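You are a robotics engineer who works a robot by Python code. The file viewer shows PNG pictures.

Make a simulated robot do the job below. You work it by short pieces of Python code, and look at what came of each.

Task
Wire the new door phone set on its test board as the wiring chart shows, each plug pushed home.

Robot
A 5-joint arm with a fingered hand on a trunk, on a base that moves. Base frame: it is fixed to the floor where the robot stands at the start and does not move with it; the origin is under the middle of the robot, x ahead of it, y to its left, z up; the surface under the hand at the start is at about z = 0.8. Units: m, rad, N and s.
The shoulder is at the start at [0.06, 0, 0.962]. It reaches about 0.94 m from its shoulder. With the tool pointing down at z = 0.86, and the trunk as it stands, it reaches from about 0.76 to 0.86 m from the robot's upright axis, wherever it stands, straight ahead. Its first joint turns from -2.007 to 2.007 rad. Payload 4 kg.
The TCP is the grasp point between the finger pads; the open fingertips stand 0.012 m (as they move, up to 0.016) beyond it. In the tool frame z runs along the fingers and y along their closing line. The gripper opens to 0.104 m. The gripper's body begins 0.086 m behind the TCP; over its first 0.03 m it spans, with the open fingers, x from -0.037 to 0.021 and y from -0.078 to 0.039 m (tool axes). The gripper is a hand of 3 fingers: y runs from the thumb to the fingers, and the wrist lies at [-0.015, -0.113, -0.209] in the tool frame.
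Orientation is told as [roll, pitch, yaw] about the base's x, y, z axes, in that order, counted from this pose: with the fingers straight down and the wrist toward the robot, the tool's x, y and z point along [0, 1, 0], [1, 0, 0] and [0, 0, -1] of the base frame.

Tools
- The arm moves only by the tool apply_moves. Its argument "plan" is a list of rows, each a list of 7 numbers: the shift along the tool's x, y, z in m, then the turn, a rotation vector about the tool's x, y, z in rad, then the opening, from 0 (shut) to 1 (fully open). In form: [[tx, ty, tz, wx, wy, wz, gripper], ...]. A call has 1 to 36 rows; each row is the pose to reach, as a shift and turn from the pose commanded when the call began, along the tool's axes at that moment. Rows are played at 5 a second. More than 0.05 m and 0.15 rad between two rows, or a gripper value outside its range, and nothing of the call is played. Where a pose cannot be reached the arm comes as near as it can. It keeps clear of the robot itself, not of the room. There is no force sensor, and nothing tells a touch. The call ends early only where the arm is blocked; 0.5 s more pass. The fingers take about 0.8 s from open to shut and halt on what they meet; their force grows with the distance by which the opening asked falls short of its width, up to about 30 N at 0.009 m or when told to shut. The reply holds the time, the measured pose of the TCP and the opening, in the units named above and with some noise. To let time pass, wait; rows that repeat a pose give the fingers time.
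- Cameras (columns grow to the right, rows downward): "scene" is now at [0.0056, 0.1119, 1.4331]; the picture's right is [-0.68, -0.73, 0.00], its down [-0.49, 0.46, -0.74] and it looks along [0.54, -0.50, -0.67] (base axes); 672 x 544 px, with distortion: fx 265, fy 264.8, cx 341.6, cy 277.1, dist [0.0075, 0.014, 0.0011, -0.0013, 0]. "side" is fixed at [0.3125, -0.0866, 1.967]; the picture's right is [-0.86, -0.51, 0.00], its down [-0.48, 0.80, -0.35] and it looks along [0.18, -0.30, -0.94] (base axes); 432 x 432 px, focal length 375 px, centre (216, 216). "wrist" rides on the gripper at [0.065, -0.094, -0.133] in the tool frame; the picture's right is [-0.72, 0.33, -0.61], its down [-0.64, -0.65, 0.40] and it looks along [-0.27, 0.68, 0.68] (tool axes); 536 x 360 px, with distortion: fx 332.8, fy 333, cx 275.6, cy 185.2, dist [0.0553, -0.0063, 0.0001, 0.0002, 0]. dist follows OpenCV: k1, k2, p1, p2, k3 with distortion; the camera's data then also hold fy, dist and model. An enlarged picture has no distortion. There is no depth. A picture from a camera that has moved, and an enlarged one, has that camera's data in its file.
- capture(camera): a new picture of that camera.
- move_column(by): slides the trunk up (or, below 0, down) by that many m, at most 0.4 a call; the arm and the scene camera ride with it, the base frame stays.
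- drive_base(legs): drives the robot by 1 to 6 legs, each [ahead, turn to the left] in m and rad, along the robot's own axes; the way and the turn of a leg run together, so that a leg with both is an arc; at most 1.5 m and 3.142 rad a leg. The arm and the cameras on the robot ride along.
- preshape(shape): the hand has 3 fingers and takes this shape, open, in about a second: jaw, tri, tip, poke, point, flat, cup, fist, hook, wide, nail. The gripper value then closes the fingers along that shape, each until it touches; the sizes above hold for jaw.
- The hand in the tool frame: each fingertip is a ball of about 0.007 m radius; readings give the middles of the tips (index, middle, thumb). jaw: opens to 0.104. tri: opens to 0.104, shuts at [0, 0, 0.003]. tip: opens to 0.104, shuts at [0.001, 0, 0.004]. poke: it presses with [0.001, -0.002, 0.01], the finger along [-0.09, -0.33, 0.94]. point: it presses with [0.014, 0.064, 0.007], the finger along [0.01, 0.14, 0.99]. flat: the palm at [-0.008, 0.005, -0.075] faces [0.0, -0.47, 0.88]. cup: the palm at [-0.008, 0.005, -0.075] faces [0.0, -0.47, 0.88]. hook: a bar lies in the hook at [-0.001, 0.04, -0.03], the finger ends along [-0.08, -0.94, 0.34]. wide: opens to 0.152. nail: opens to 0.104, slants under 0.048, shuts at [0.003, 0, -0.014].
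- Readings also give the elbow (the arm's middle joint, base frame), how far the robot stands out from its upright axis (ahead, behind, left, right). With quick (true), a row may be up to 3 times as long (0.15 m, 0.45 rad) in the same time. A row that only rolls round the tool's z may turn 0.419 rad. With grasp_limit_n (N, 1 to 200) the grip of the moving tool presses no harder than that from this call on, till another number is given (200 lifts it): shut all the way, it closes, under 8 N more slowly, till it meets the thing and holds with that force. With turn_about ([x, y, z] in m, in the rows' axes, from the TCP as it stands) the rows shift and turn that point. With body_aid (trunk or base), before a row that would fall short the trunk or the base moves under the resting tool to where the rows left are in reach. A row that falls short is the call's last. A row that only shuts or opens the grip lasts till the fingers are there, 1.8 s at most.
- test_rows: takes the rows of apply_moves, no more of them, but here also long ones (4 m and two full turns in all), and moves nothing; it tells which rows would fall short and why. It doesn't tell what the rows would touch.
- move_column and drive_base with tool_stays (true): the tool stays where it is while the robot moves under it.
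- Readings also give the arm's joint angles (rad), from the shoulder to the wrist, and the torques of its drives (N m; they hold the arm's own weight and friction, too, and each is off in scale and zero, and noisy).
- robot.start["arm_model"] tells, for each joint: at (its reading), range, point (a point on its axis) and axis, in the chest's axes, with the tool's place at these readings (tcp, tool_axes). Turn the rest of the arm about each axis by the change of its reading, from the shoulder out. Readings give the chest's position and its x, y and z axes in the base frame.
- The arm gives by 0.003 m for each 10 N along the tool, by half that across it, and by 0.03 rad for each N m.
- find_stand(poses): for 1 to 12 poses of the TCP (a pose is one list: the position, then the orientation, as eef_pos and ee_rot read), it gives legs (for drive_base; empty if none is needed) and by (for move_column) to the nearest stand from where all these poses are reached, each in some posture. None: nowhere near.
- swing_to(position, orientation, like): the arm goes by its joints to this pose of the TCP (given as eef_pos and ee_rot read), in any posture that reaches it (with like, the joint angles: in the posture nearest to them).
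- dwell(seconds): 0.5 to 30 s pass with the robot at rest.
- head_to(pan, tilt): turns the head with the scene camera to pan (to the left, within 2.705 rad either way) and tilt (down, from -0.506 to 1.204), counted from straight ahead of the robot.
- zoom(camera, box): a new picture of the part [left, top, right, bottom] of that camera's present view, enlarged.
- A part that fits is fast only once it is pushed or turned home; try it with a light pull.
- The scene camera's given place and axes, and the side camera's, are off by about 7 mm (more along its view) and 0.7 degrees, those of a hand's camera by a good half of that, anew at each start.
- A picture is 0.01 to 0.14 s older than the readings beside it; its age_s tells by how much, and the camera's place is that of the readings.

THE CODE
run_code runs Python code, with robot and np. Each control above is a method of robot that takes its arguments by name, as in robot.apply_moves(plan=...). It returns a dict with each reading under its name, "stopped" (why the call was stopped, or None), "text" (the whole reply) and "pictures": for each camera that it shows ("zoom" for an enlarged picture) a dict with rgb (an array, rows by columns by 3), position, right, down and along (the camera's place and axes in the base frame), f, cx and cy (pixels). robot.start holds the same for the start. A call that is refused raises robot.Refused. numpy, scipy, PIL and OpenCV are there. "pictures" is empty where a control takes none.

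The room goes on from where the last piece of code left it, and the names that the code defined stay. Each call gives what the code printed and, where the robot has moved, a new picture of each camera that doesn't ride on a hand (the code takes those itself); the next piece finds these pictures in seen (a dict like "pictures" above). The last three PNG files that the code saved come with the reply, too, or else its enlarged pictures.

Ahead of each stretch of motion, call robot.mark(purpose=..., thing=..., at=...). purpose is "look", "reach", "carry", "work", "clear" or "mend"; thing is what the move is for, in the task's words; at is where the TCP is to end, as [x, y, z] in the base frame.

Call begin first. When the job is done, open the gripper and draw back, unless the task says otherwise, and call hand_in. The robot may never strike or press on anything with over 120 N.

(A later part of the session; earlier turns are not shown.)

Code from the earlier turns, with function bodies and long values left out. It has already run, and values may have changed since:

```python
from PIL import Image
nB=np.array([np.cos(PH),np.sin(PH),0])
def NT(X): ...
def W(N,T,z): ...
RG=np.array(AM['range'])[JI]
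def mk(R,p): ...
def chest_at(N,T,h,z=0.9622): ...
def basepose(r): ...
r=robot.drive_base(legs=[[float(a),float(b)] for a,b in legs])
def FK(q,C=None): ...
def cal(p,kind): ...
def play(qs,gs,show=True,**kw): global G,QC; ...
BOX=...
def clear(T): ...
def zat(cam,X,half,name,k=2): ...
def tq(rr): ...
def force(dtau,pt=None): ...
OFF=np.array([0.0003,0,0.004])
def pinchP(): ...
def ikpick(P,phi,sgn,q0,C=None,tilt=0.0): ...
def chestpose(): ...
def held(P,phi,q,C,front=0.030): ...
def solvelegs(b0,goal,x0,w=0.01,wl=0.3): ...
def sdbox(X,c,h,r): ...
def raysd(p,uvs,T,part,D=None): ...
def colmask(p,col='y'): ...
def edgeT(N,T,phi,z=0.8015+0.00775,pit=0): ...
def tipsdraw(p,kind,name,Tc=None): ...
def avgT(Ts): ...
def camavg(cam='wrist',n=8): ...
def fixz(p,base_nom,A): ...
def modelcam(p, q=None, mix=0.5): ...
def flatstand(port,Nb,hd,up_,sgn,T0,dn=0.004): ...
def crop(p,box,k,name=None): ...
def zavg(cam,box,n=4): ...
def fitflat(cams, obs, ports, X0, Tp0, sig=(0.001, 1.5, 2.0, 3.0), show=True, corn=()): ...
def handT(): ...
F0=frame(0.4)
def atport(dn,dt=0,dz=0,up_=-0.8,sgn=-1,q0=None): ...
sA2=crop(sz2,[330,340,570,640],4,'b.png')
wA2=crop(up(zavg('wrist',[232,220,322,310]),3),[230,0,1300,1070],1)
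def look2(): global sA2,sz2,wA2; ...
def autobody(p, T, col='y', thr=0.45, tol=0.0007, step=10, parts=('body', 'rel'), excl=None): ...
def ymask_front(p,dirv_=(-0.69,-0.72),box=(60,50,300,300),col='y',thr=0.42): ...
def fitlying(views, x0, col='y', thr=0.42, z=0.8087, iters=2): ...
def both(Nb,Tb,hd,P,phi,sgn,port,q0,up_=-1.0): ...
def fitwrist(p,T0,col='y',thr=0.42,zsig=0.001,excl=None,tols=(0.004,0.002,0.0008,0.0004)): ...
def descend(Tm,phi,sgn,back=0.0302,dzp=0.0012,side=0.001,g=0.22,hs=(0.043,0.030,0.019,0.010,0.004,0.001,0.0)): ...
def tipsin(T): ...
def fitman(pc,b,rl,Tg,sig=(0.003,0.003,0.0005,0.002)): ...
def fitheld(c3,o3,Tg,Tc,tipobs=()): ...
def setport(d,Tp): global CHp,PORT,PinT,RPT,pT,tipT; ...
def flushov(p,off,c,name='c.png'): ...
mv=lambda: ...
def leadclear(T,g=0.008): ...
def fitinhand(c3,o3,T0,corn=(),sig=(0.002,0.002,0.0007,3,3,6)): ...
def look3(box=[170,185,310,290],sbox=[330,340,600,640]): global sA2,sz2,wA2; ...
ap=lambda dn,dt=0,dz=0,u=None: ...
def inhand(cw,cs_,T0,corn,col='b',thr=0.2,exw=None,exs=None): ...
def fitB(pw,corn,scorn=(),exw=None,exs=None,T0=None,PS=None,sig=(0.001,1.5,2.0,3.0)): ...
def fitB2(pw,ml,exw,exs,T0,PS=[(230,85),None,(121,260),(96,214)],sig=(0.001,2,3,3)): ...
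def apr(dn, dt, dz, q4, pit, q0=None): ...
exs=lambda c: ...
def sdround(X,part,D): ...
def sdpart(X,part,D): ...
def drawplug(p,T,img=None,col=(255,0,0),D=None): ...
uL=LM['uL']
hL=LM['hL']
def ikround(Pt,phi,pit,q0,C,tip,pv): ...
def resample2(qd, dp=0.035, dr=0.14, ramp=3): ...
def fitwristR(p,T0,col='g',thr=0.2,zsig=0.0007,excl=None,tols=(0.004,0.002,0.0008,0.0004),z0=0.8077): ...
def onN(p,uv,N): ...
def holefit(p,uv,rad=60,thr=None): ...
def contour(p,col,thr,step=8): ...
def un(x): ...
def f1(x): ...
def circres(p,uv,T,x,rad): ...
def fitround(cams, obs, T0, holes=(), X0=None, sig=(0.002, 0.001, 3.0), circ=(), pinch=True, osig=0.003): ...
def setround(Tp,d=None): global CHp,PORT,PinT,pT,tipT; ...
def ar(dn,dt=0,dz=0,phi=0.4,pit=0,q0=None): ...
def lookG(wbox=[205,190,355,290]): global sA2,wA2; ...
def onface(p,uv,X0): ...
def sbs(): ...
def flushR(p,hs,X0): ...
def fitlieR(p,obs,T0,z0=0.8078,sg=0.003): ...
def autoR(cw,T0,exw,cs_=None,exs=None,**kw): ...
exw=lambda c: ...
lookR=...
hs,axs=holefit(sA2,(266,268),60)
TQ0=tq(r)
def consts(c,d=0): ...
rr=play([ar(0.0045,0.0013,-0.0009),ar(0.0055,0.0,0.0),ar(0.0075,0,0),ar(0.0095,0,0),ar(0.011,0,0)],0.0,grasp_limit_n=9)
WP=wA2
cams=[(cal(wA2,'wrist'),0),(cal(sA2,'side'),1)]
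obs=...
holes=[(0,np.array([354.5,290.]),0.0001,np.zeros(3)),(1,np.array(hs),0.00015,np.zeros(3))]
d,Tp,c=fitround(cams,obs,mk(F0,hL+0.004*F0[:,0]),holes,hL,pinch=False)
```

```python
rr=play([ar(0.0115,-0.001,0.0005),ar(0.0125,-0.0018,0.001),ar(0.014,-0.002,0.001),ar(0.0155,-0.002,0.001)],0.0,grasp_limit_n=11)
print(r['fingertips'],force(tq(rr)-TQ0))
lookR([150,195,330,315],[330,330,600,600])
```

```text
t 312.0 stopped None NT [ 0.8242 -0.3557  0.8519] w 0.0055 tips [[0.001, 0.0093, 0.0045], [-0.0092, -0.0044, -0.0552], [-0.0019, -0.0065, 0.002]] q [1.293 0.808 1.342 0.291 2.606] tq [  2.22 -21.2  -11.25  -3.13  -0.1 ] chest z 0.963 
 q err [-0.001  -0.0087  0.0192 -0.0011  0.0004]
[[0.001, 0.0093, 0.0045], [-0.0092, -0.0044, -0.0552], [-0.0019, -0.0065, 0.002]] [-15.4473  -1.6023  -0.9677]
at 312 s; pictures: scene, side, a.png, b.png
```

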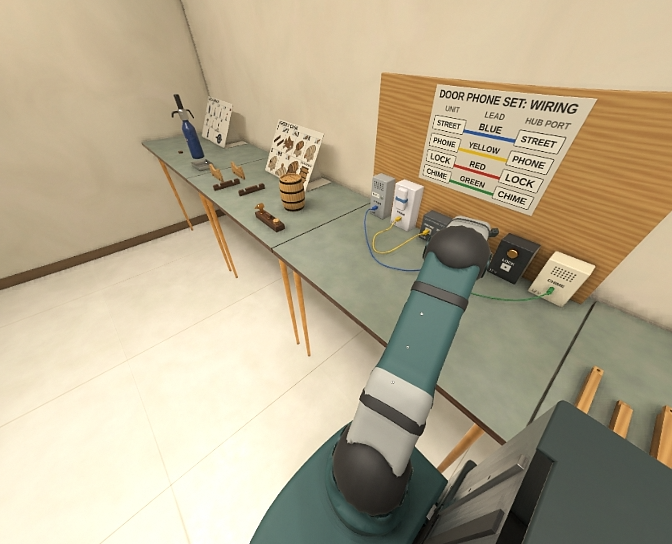

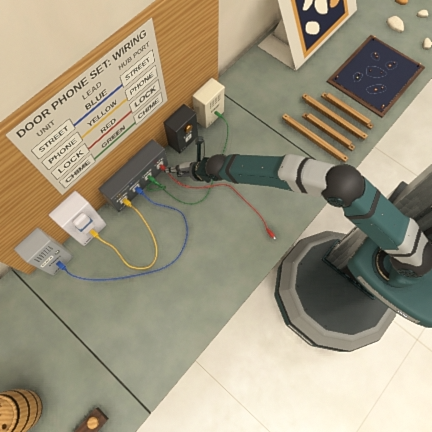

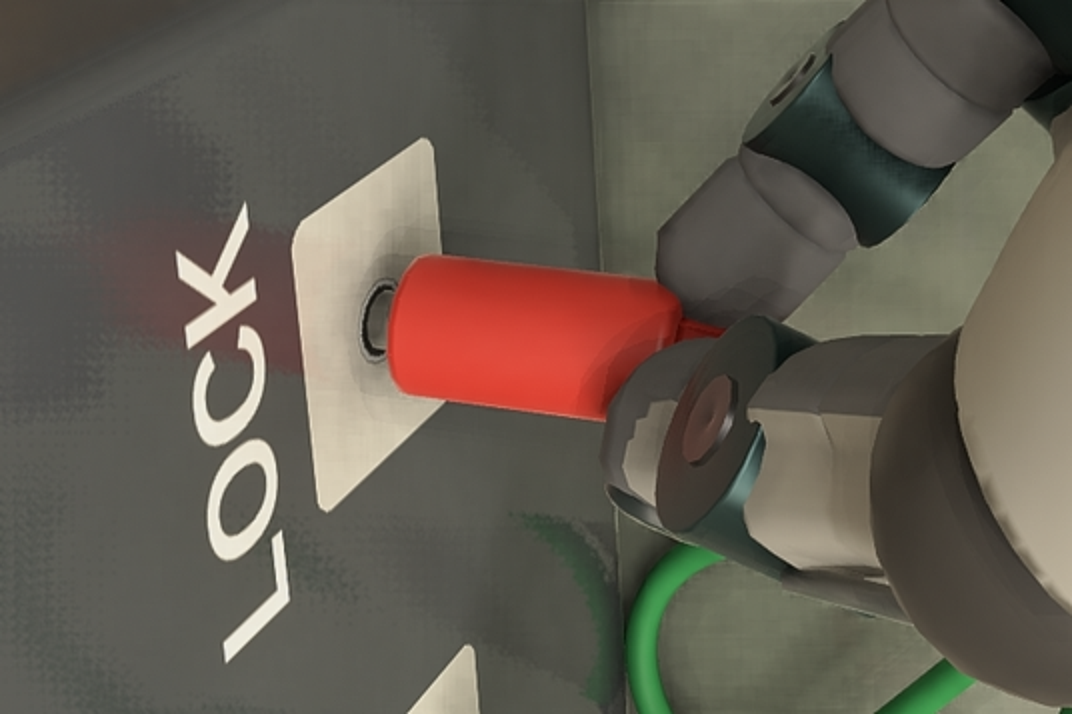

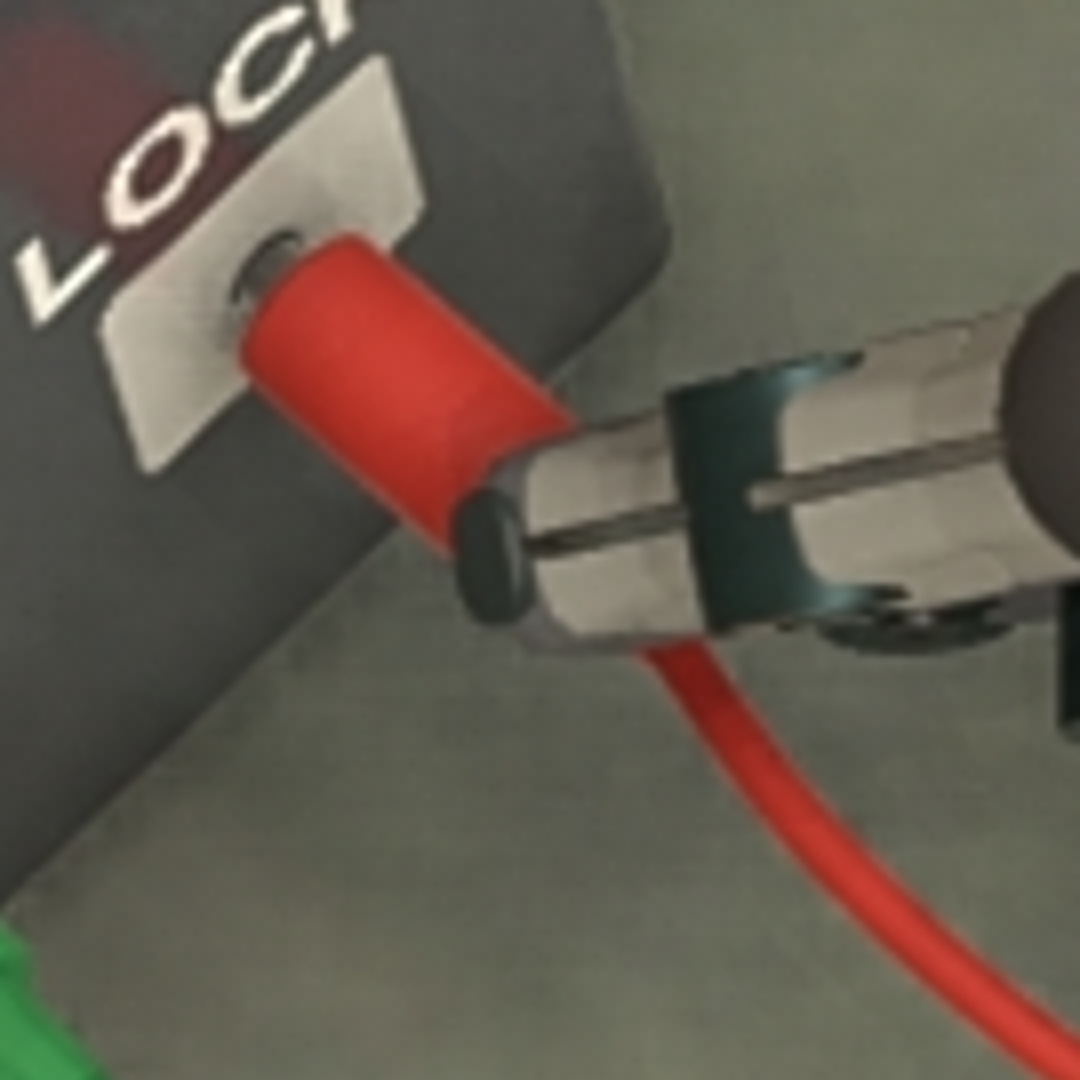

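```python
WP=wA2
cams=[(cal(wA2,'wrist'),0),(cal(sA2,'side'),1)]
obs=[(0,'body',[(386,350),(389,315),(399,285),(414,262),(432,254),(500,261),(580,270),(655,279),(393,381),(408,394),(480,404),(550,413),(603,420)],0.00015),
(1,'body',[(238,348),(255,307),(290,265),(335,236),(360,235),(450,314),(520,375),(578,426),(245,370),(350,467),(410,521),(450,557)],0.0003)]
holes=[(0,np.array([382.5,320.5]),0.0001,np.zeros(3)),(1,np.array(hs),0.00015,np.zeros(3))]
d,Tp,c=fitround(cams,obs,mk(F0,hL+0.005*F0[:,0]),holes,hL,pinch=False)
```

```text
rms 0.64 max 2.2 31 shift [-0.3 -0.3 -2.2] [-3.5 -0.7] cam off [1.3 0.4] tip [ 0.8641 -0.3504  0.8516] phi,pitch(up+) [-0.3  3.5] +- [1.1 0.6]
port [ 0.8582 -0.3504  0.8517] port-tip mm [-5.89 -0.02  0.09] +- [0.19 0.25 0.48]
tip in plug frame mm (along, up, across) [-36.2  -5.7  -6.4]
tip in plug frame mm (along, up, across) [-38.9   1.7   7.8]
at 312 s; pictures: a.png, b.png
```

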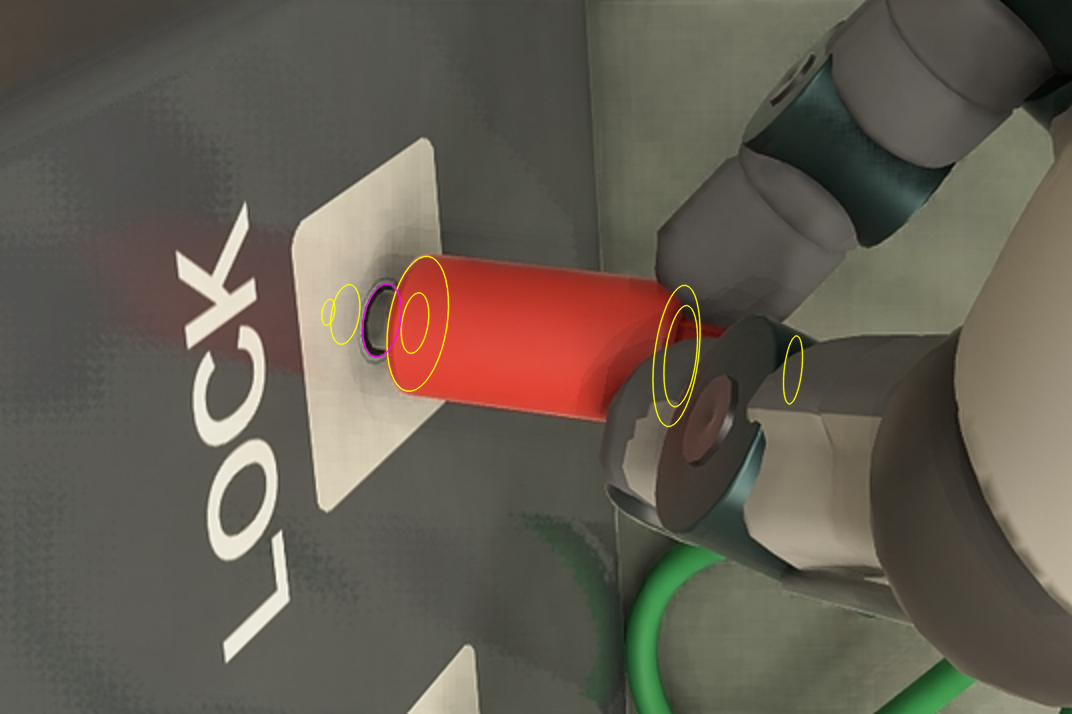

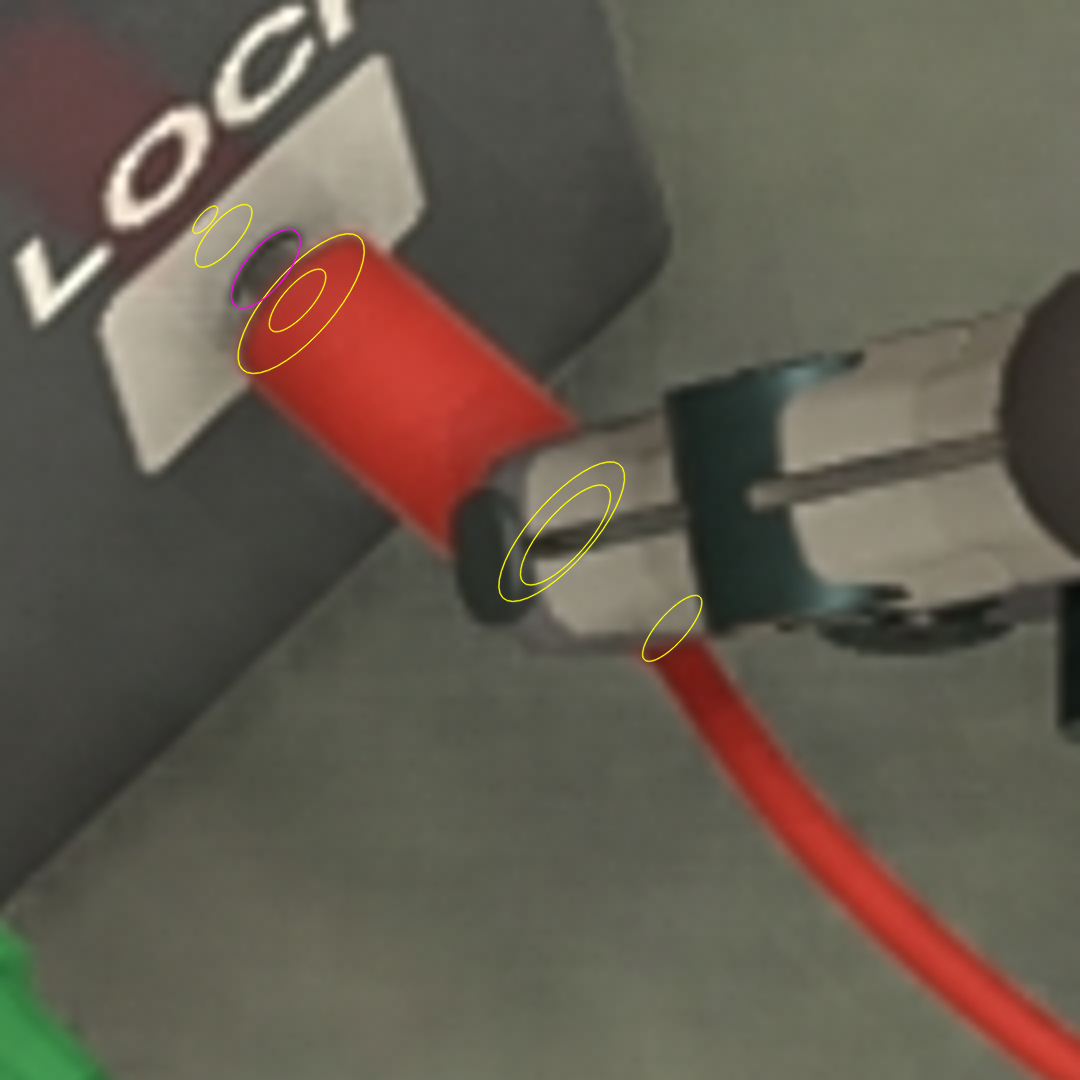

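```python
rr=play([ar(0.016,-0.002,0.0018),ar(0.017,-0.0019,0.0026),ar(0.0183,-0.0018,0.0028),ar(0.0196,-0.0018,0.0028)],0.0,grasp_limit_n=13)
print(r['fingertips'],force(tq(rr)-TQ0))
lookR([150,195,330,315],[330,330,600,600])
```

```text
t 313.0 stopped None NT [ 0.8289 -0.3568  0.8541] w 0.0055 tips [[0.001, 0.0093, 0.0045], [-0.0087, -0.0027, -0.0533], [-0.0019, -0.0065, 0.002]] q [1.295 0.817 1.321 0.305 2.599] tq [  2.43 -21.49 -11.92  -3.13  -0.11] chest z 0.963 
 q err [-0.0003 -0.0089  0.0212 -0.0011 -0.0049]
[[0.001, 0.0093, 0.0045], [-0.0087, -0.0027, -0.0533], [-0.0019, -0.0065, 0.002]] [-15.75    -1.4151  -1.5958]
at 313 s; pictures: scene, side, a.png, b.png
```

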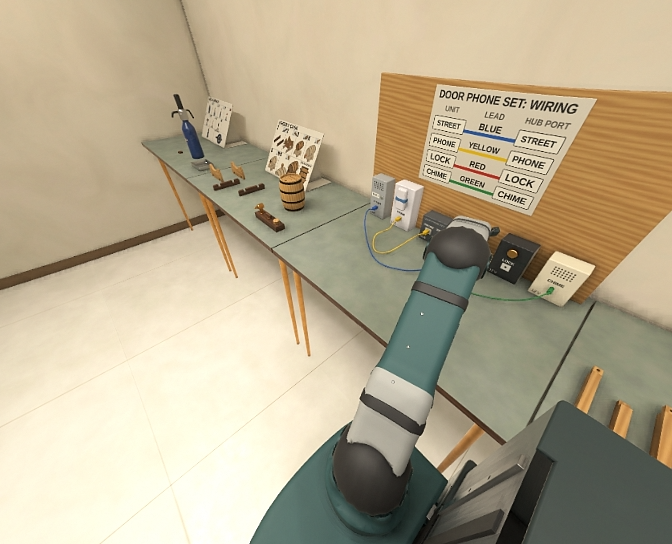

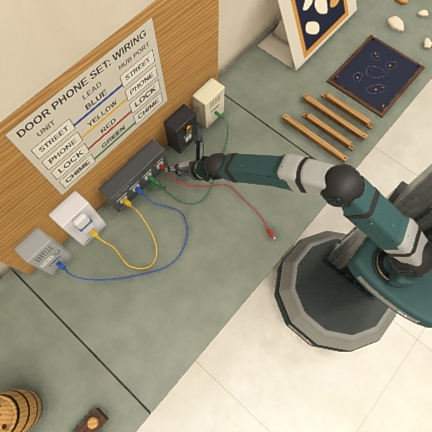

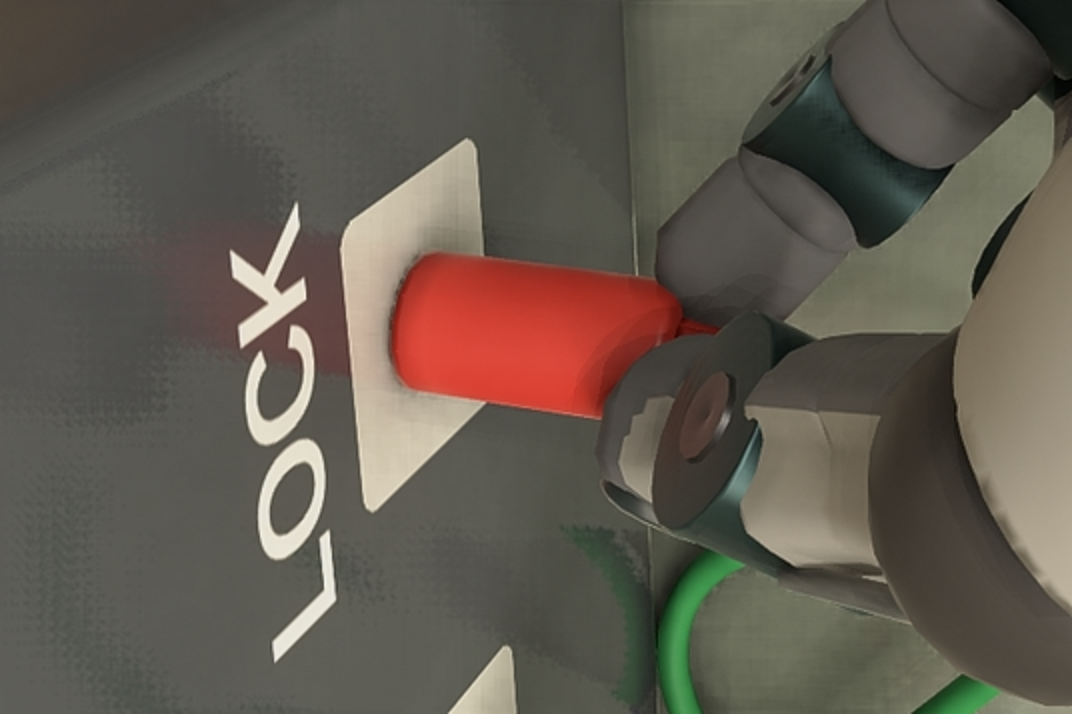

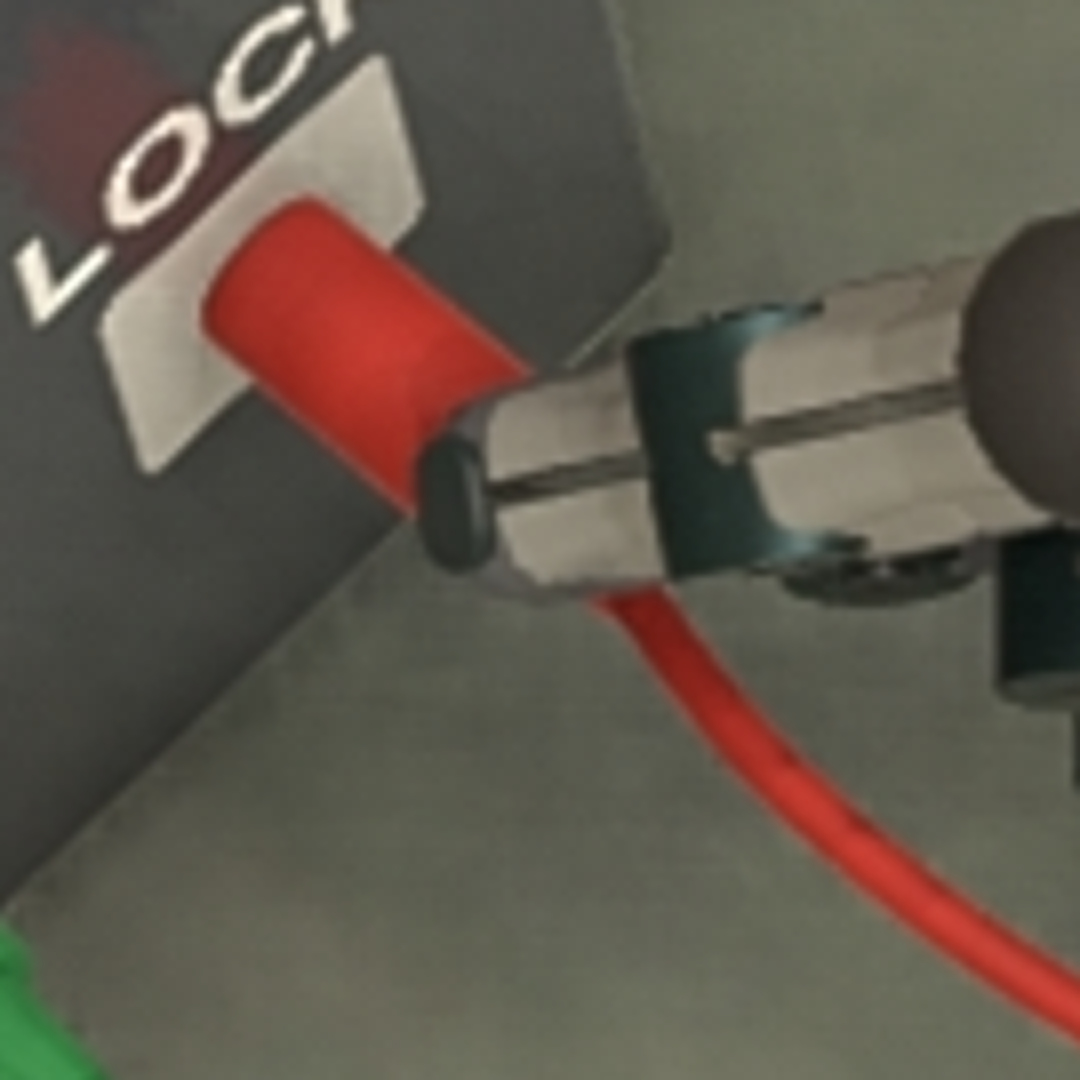

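```python
sprev=sA2['rgb'].copy()
rr=play([ar(0.0208,-0.0016,0.003),ar(0.022,-0.0015,0.003)],0.0,grasp_limit_n=13)
print(r['fingertips'],force(tq(rr)-TQ0))
lookR([150,195,330,315],[330,330,600,600])
im=flushR(sA2,hs,hL)
Image.fromarray(np.hstack([sprev[100:600,100:600],sA2['rgb'][100:600,100:600],im[100:600,100:600]])).save('b.png')
```

```text
t 313.5 stopped None NT [ 0.8293 -0.3566  0.8542] w 0.0055 tips [[0.001, 0.0093, 0.0045], [-0.0087, -0.0027, -0.0533], [-0.0019, -0.0065, 0.002]] q [1.295 0.82  1.314 0.314 2.599] tq [  2.29 -21.35 -13.37  -3.87  -0.2 ] chest z 0.962 
 q err [-0.0008 -0.0128  0.0277  0.0012 -0.0043]
[[0.001, 0.0093, 0.0045], [-0.0087, -0.0027, -0.0533], [-0.0019, -0.0065, 0.002]] [-21.547   -3.3568  -0.6529]
at 314 s; pictures: scene, side, a.png, b.png
```

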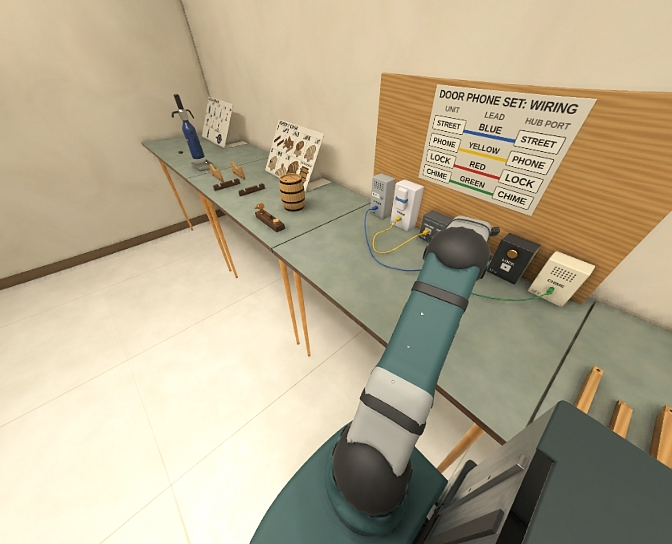

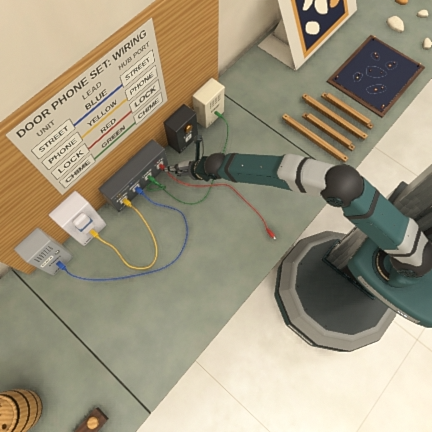

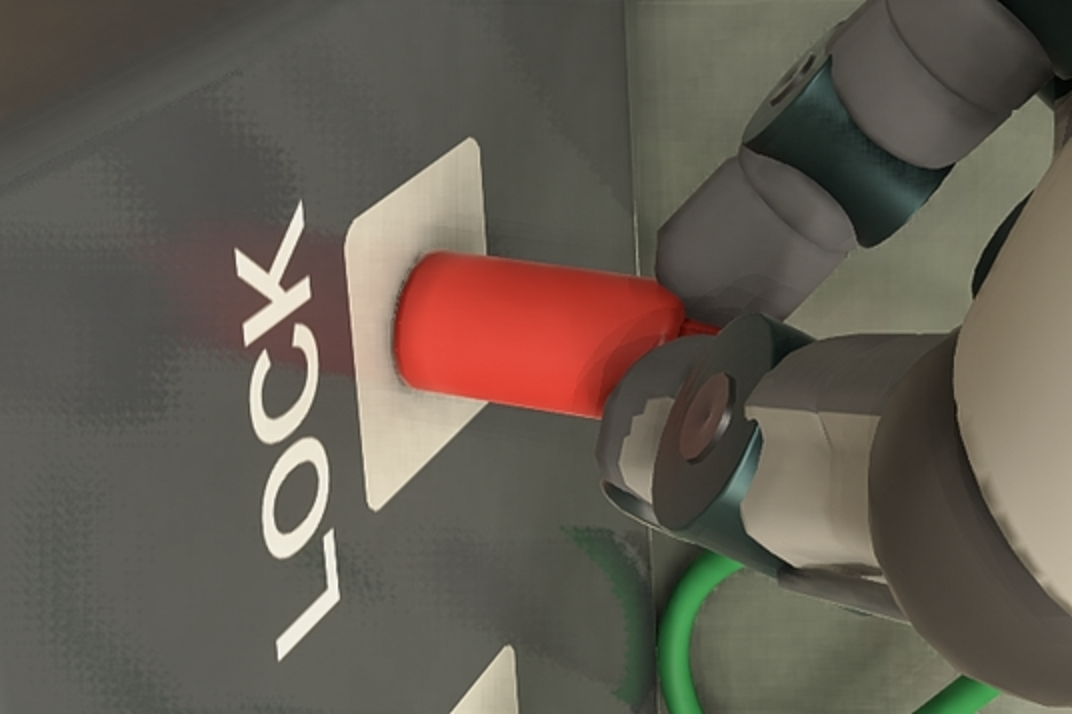

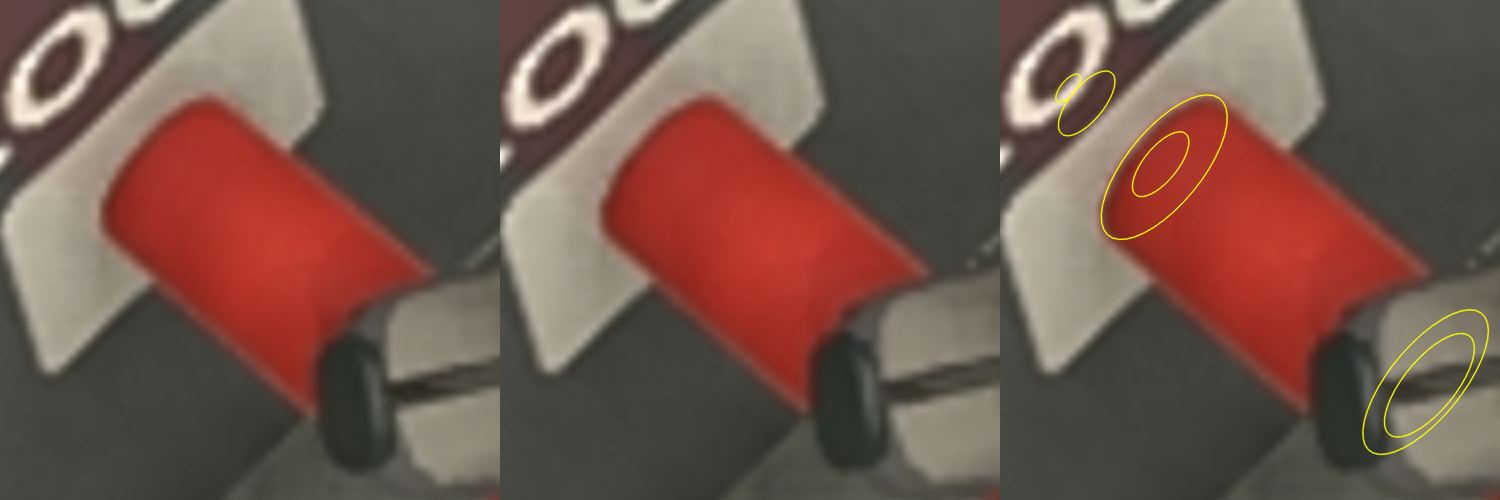

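```python
robot.mark(purpose='work',thing='light pull on red plug in hub LOCK port',at=list(map(float,pinchP()-0.012*nB)))
sprev=sA2['rgb'].copy()
rr=play([ar(0.018,-0.0017,0.0028),ar(0.014,-0.0019,0.0026),ar(0.011,-0.002,0.0024),ar(0.0085,-0.002,0.0024)],0.0,grasp_limit_n=7)
print(r['fingertips'],force(tq(rr)-TQ0))
lookR([150,195,330,315],[330,330,600,600])
im=flushR(sA2,hs,hL)
Image.fromarray(np.hstack([sprev[100:600,100:600],sA2['rgb'][100:600,100:600],im[100:600,100:600]])).save('b.png')
```

```text
t 314.8 stopped None NT [ 0.8236 -0.3557  0.8539] w 0.0064 tips [[0.0015, 0.0094, 0.0031], [-0.0079, -0.0028, -0.0533], [0.0007, -0.0079, 0.0017]] q [1.292 0.798 1.354 0.283 2.606] tq [ -2.13 -19.04  -5.4   -0.4   -0.37] chest z 0.9616 
 q err [ 0.0006  0.0029 -0.0049  0.006  -0.0031]
[[0.0015, 0.0094, 0.0031], [-0.0079, -0.0028, -0.0533], [0.0007, -0.0079, 0.0017]] [ 2.9111 -1.9511 -0.5566]
at 315 s; pictures: scene, side, a.png, b.png
```

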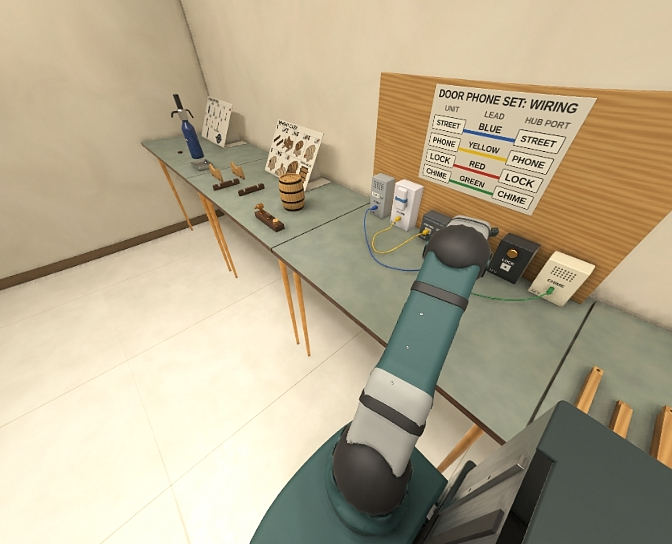

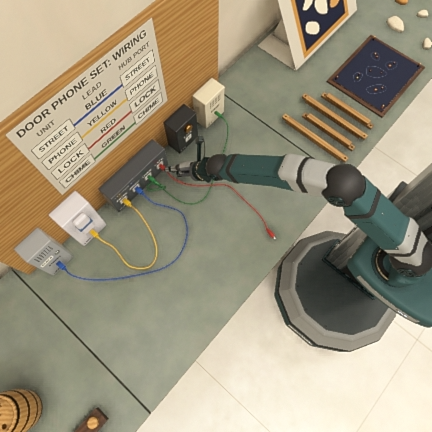

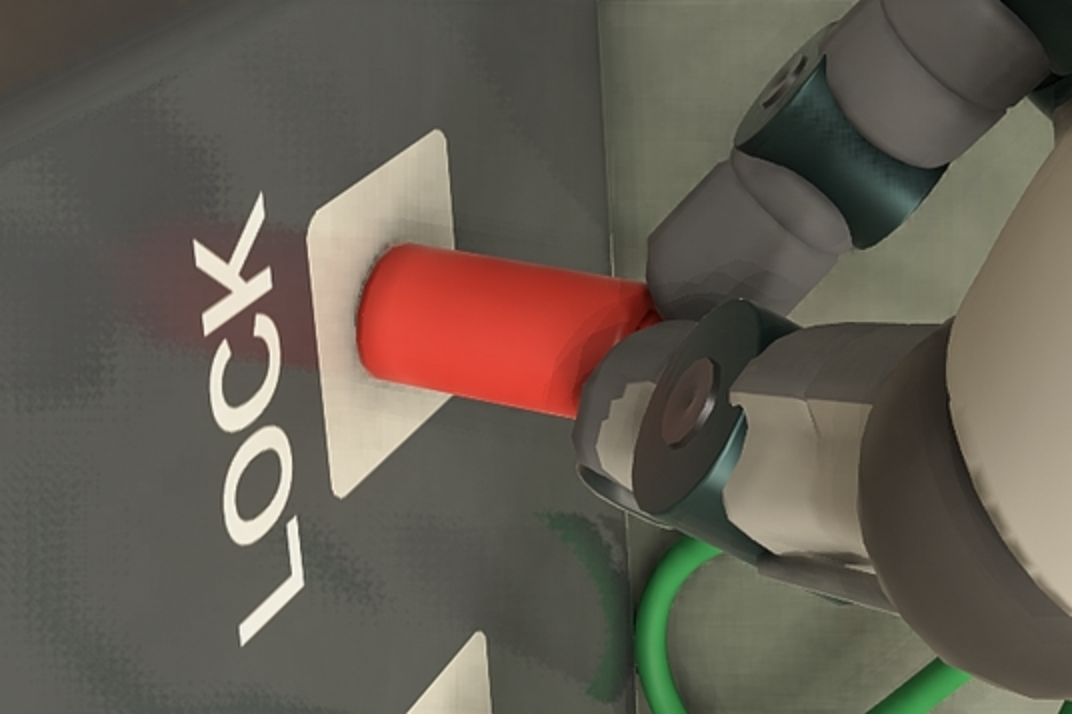

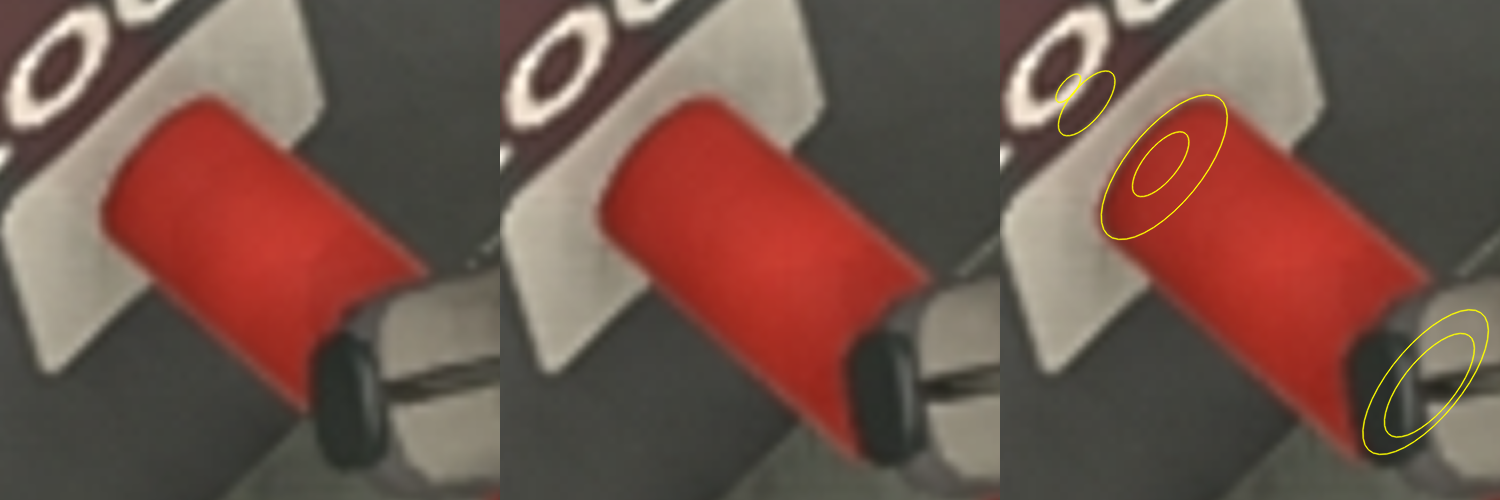

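```python
sv=zat('side',W(0.62,-0.42,0.81),80,'a.png')
sz=zat('side',W(0.43,-0.42,0.808),36,'b.png')
```

```text
at 315 s; pictures: a.png, b.png
```

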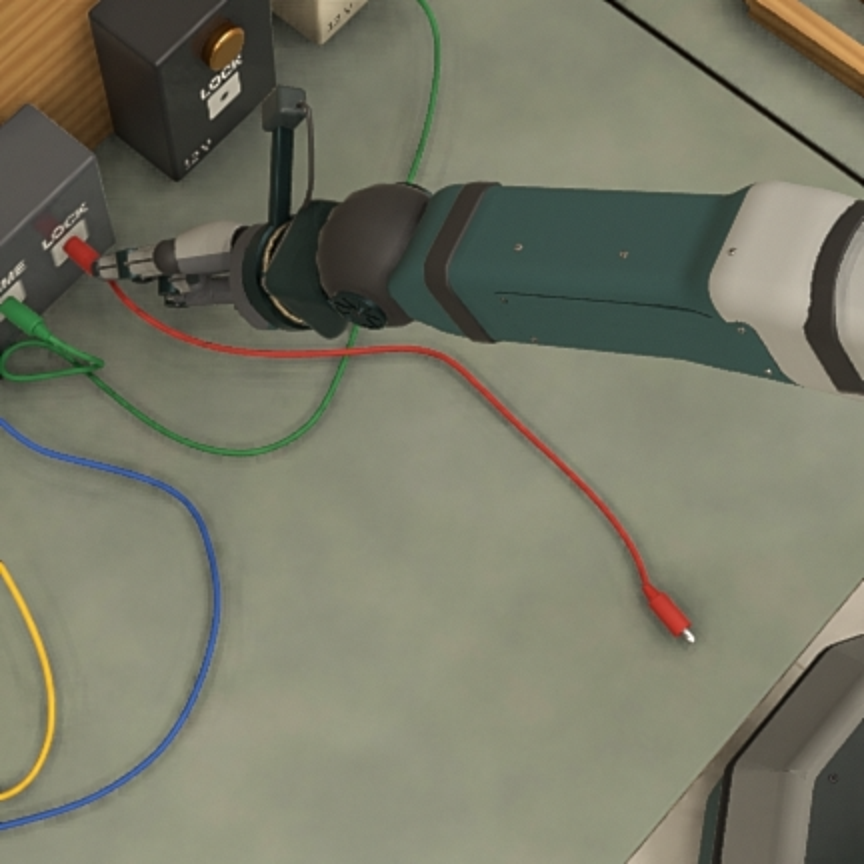

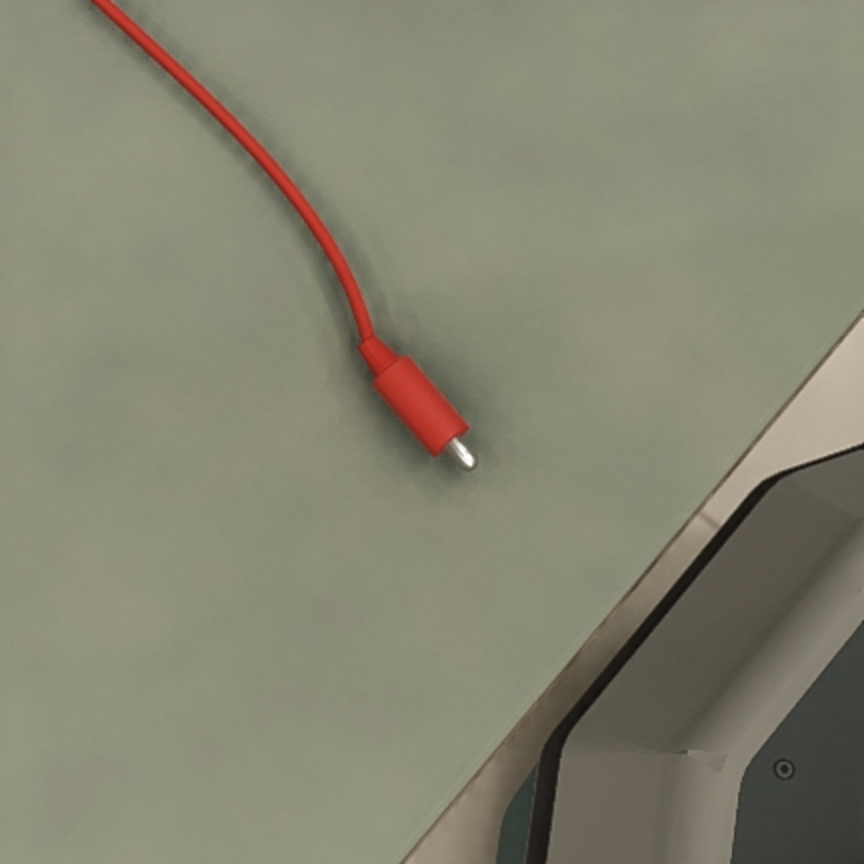

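```python
Tl,cs=fitlying([cal(sz,'side')],[0.413,-0.415,0.170],'r',0.25,z=0.808)
Image.fromarray(drawplug(cs[0],Tl)[250:600,250:600]).resize((1050,1050),Image.BICUBIC).save('a.png')
v=NT(Tl[:3,0]);phi2=np.degrees(np.arctan2(v[1],v[0]));P2=Tl[:3,3]-Tl[:3,0]*0.0265;P2[2]=0.807
print(phi2,NT(P2),chestpose(),basepose(r),RG)
for T_ in (-0.45,-0.5,-0.55,-0.6,-0.635,-0.7,-0.75,-0.8,-0.85):
    C=chest_at(0.088,T_,90.4)
    for q0 in ([1.2,0.65,1.65,1.65,2.4],):
        q,th,e=ikpick(P2,phi2,-1,np.array(q0),C,0);print(T_,q.round(2),round(th,1),round(e,4),clear(FK(q,C)))
```

```text
tip [ 0.4148 -0.4202] phi 168.9 off [] rms 0.84 [41]
168.8654251099497 [ 0.4408 -0.4253  0.807 ] [ 0.0884 -0.6349  1.5773] [ 0.0914 -0.637   1.5758] [[-1.9548  1.9548]
 [-0.3142  2.7053]
 [ 0.0349  2.5656]
 [-2.0071  2.0071]
 [-2.995   2.995 ]]
-0.45 [ 1.79 -0.01  2.57  0.25  1.55] -18.6 0.1686 (np.float64(-0.009), 0, np.float64(0.3886), 14)
-0.5 [1.64 0.94 1.42 2.01 1.65] 69.4 0.1175 (np.float64(-0.024), 14, np.float64(0.1388), 13)
-0.55 [1.49 0.94 1.41 2.01 1.69] 68.1 0.0914 (np.float64(-0.0202), 14, np.float64(0.1393), 13)
-0.6 [1.35 0.94 1.37 2.01 1.76] 65.3 0.0635 (np.float64(-0.0126), 14, np.float64(0.1511), 13)
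-0.635 [1.26 0.95 1.34 2.01 1.81] 62.3 0.0449 (np.float64(-0.0051), 14, np.float64(0.1594), 13)
-0.7 [1.1  0.96 1.24 2.01 1.94] 54.8 0.0167 (np.float64(-0.0035), 0, np.float64(0.1815), 13)
-0.75 [0.99 0.98 1.15 2.01 2.07] 47.6 0.0035 (np.float64(-0.0036), 1, np.float64(0.2047), 13)
-0.8 [0.89 1.   1.05 1.99 2.21] 38.7 0.0 (np.float64(-0.0035), 1, np.float64(0.232), 14)
-0.85 [0.81 1.06 0.9  2.01 2.35] 31.6 0.0 (np.float64(-0.0034), 1, np.float64(0.2419), 14)
at 315 s; pictures: a.png
```

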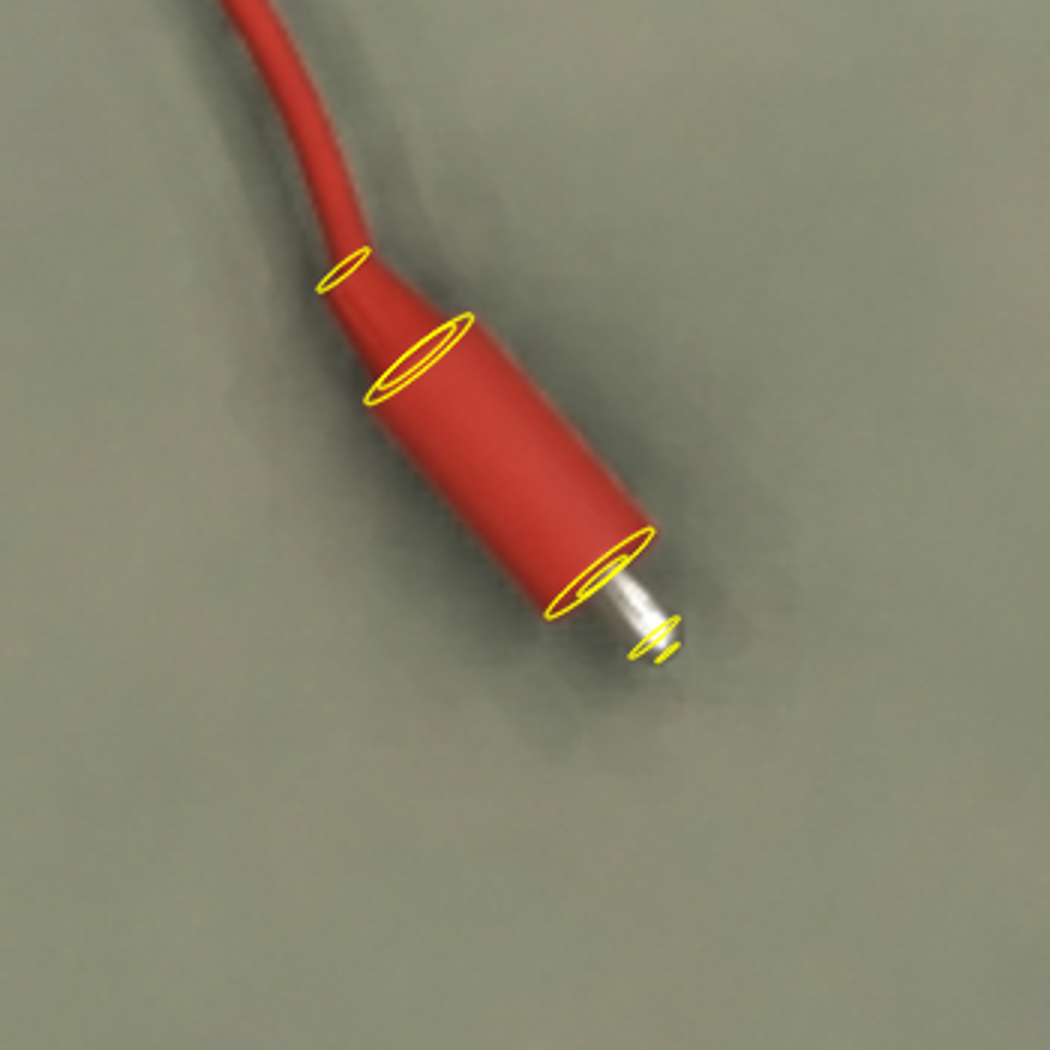

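```python
for N_,T_,z_ in [(0.088,-0.80,0.9622),(0.088,-0.82,0.9622),(0.088,-0.80,1.0),(0.088,-0.80,0.92),(0.088,-0.78,0.90),(0.088,-0.80,0.88)]:
    C=chest_at(N_,T_,90.4,z_)
    q,th,e=ikpick(P2,phi2,-1,np.array([0.9,1.0,1.05,1.9,2.2]),C,0)
    tp,Rp=held(P2,phi2,q,C,0.0265)
    print(N_,T_,z_,'pick',q.round(2),round(th,1),round(e,4))
    for q4 in (-1.7,2.5):
        qi,ei=ikround(uL+0.009*nB,0.4,0,np.array([1.3,1,1,0.5,q4]),C,tp,Rp[:,0]);Ti=FK(qi,C)
        print('    ins',qi.round(2),round(ei,4),clear(Ti),'y',NT(Ti[:3,1]).round(2),'z',NT(Ti[:3,2]).round(2))
C=chest_at(0.088,-0.80,90.4);q,th,e=ikpick(P2,phi2,-1,np.array([0.9,1.0,1.05,1.9,2.2]),C,0);tp,Rp=held(P2,phi2,q,C,0.0265)
qi,ei=ikround(uL-0.03*nB,0.4,0,np.array([1.3,1,1,0.5,-1.7]),C,tp,Rp[:,0])
for s in np.linspace(0,1,11):
    qq=q+(qi-q)*s;T=FK(qq,C);v=NT(T[:3,:3]@Rp[:,0]);print(qq.round(2),NT(T[:3,3]).round(3),np.degrees([np.arctan2(v[1],v[0]),np.arcsin(v[2])]).round(0))
print(BOX)
```

```text
0.088 -0.8 0.9622 pick [0.89 1.   1.05 1.99 2.21] 38.7 0.0
    ins [ 1.21  1.14  0.57  0.87 -1.6 ] 0.0 (np.float64(0.0354), 0, np.float64(0.0091), 1) y [-0.01  0.85 -0.52] z [ 0.63 -0.4  -0.67]
    ins [ 1.28  0.91  1.41 -0.27  2.99] 0.3181 (np.float64(-0.0059), 5, np.float64(-0.008), 0) y [ 0.2  -0.06 -0.98] z [0.92 0.37 0.16]
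0.088 -0.82 0.9622 pick [0.86 1.02 1.   1.99 2.27] 35.5 0.0
    ins [ 1.19  1.32  0.21  1.06 -1.54] 0.0077 (np.float64(0.0349), 0, np.float64(0.0094), 1) y [ 0.01  0.87 -0.5 ] z [ 0.6  -0.4  -0.69]
    ins [ 1.26  0.94  1.38 -0.29  2.99] 0.3282 (np.float64(-0.0076), 5, np.float64(-0.009), 1) y [ 0.22 -0.05 -0.97] z [0.9  0.39 0.18]
0.088 -0.8 1.0 pick [0.89 1.06 1.05 1.93 2.21] 38.7 0.0
    ins [ 1.21  1.16  0.64  0.79 -1.6 ] 0.0 (np.float64(0.0354), 0, np.float64(0.0091), 1) y [-0.01  0.85 -0.52] z [ 0.63 -0.4  -0.67]
    ins [ 1.28  0.99  1.39 -0.33  2.99] 0.3181 (np.float64(-0.0059), 5, np.float64(-0.008), 0) y [ 0.2  -0.06 -0.98] z [0.92 0.37 0.16]
0.088 -0.8 0.92 pick [0.89 0.9  1.08 2.01 2.24] 36.1 0.0059
    ins [ 1.21  1.26  0.21  1.12 -1.56] 0.0041 (np.float64(0.0352), 0, np.float64(0.0095), 1) y [ 0.02  0.86 -0.51] z [ 0.6  -0.41 -0.68]
    ins [ 1.29  0.85  1.43 -0.28  2.99] 0.3236 (np.float64(-0.0096), 5, np.float64(-0.0084), 1) y [ 0.24 -0.05 -0.97] z [0.91 0.36 0.21]
0.088 -0.78 0.9 pick [0.93 0.84 1.15 2.01 2.21] 37.2 0.0109
    ins [ 1.23  1.12  0.42  1.04 -1.58] 0.0 (np.float64(0.0354), 0, np.float64(0.0095), 1) y [ 0.03  0.86 -0.51] z [ 0.61 -0.42 -0.67]
    ins [ 1.31  0.8   1.46 -0.28  2.99] 0.3176 (np.float64(-0.011), 5, np.float64(-0.008), 0) y [ 0.26 -0.05 -0.96] z [0.91 0.34 0.23]
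0.088 -0.8 0.88 pick [0.89 0.81 1.12 2.01 2.28] 32.4 0.016
    ins [ 1.21  1.21  0.21  1.12 -1.5 ] 0.0275 (np.float64(0.0335), 0, np.float64(0.0092), 0) y [ 0.08  0.88 -0.46] z [ 0.6  -0.41 -0.68]
    ins [ 1.29  0.81  1.44 -0.32  2.99] 0.3305 (np.float64(-0.0155), 5, np.float64(-0.009), 1) y [ 0.31 -0.03 -0.95] z [0.89 0.36 0.28]
[0.89 1.   1.05 1.99 2.21] [ 0.443 -0.426  0.81 ] [169.   0.]
[0.92 0.99 1.04 1.86 1.83] [ 0.462 -0.415  0.802] [-177.    5.]
[0.95 0.99 1.03 1.73 1.46] [ 0.484 -0.41   0.799] [-161.    3.]
[0.98 0.98 1.02 1.6  1.08] [ 0.508 -0.41   0.797] [-144.   -4.]
[1.01 0.97 1.01 1.47 0.7 ] [ 0.536 -0.416  0.795] [-126.  -14.]
[1.04 0.96 1.01 1.34 0.32] [ 0.569 -0.426  0.794] [-107.  -23.]
[ 1.07  0.96  1.    1.21 -0.06] [ 0.608 -0.438  0.795] [-84. -30.]
[ 1.1   0.95  0.99  1.08 -0.44] [ 0.652 -0.452  0.799] [-59. -30.]
[ 1.13  0.94  0.98  0.95 -0.82] [ 0.701 -0.465  0.809] [-36. -23.]
[ 1.16  0.94  0.97  0.82 -1.2 ] [ 0.752 -0.477  0.827] [-17. -12.]
[ 1.19  0.93  0.96  0.69 -1.58] [ 0.802 -0.489  0.854] [0. 0.]
[(0.857, 1, 0.05, 0.135, 0.8, 0.98), (0.857, 1, -0.09, 0.01, 0.8, 0.99), (0.838, 1, -0.068, -0.015, 0.875, 0.975), (0.859, 1, -0.385, -0.148, 0.8, 0.912), (0.861, 1, -0.535, -0.445, 0.8, 0.945), (0.848, 1, -0.505, -0.475, 0.885, 0.915), (0.862, 1, -0.68, -0.58, 0.8, 0.945), (0.915, 1, -0.76, 0.2, 0.8, 1.45)]
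at 315 s; pictures: none, as the robot has not moved
```

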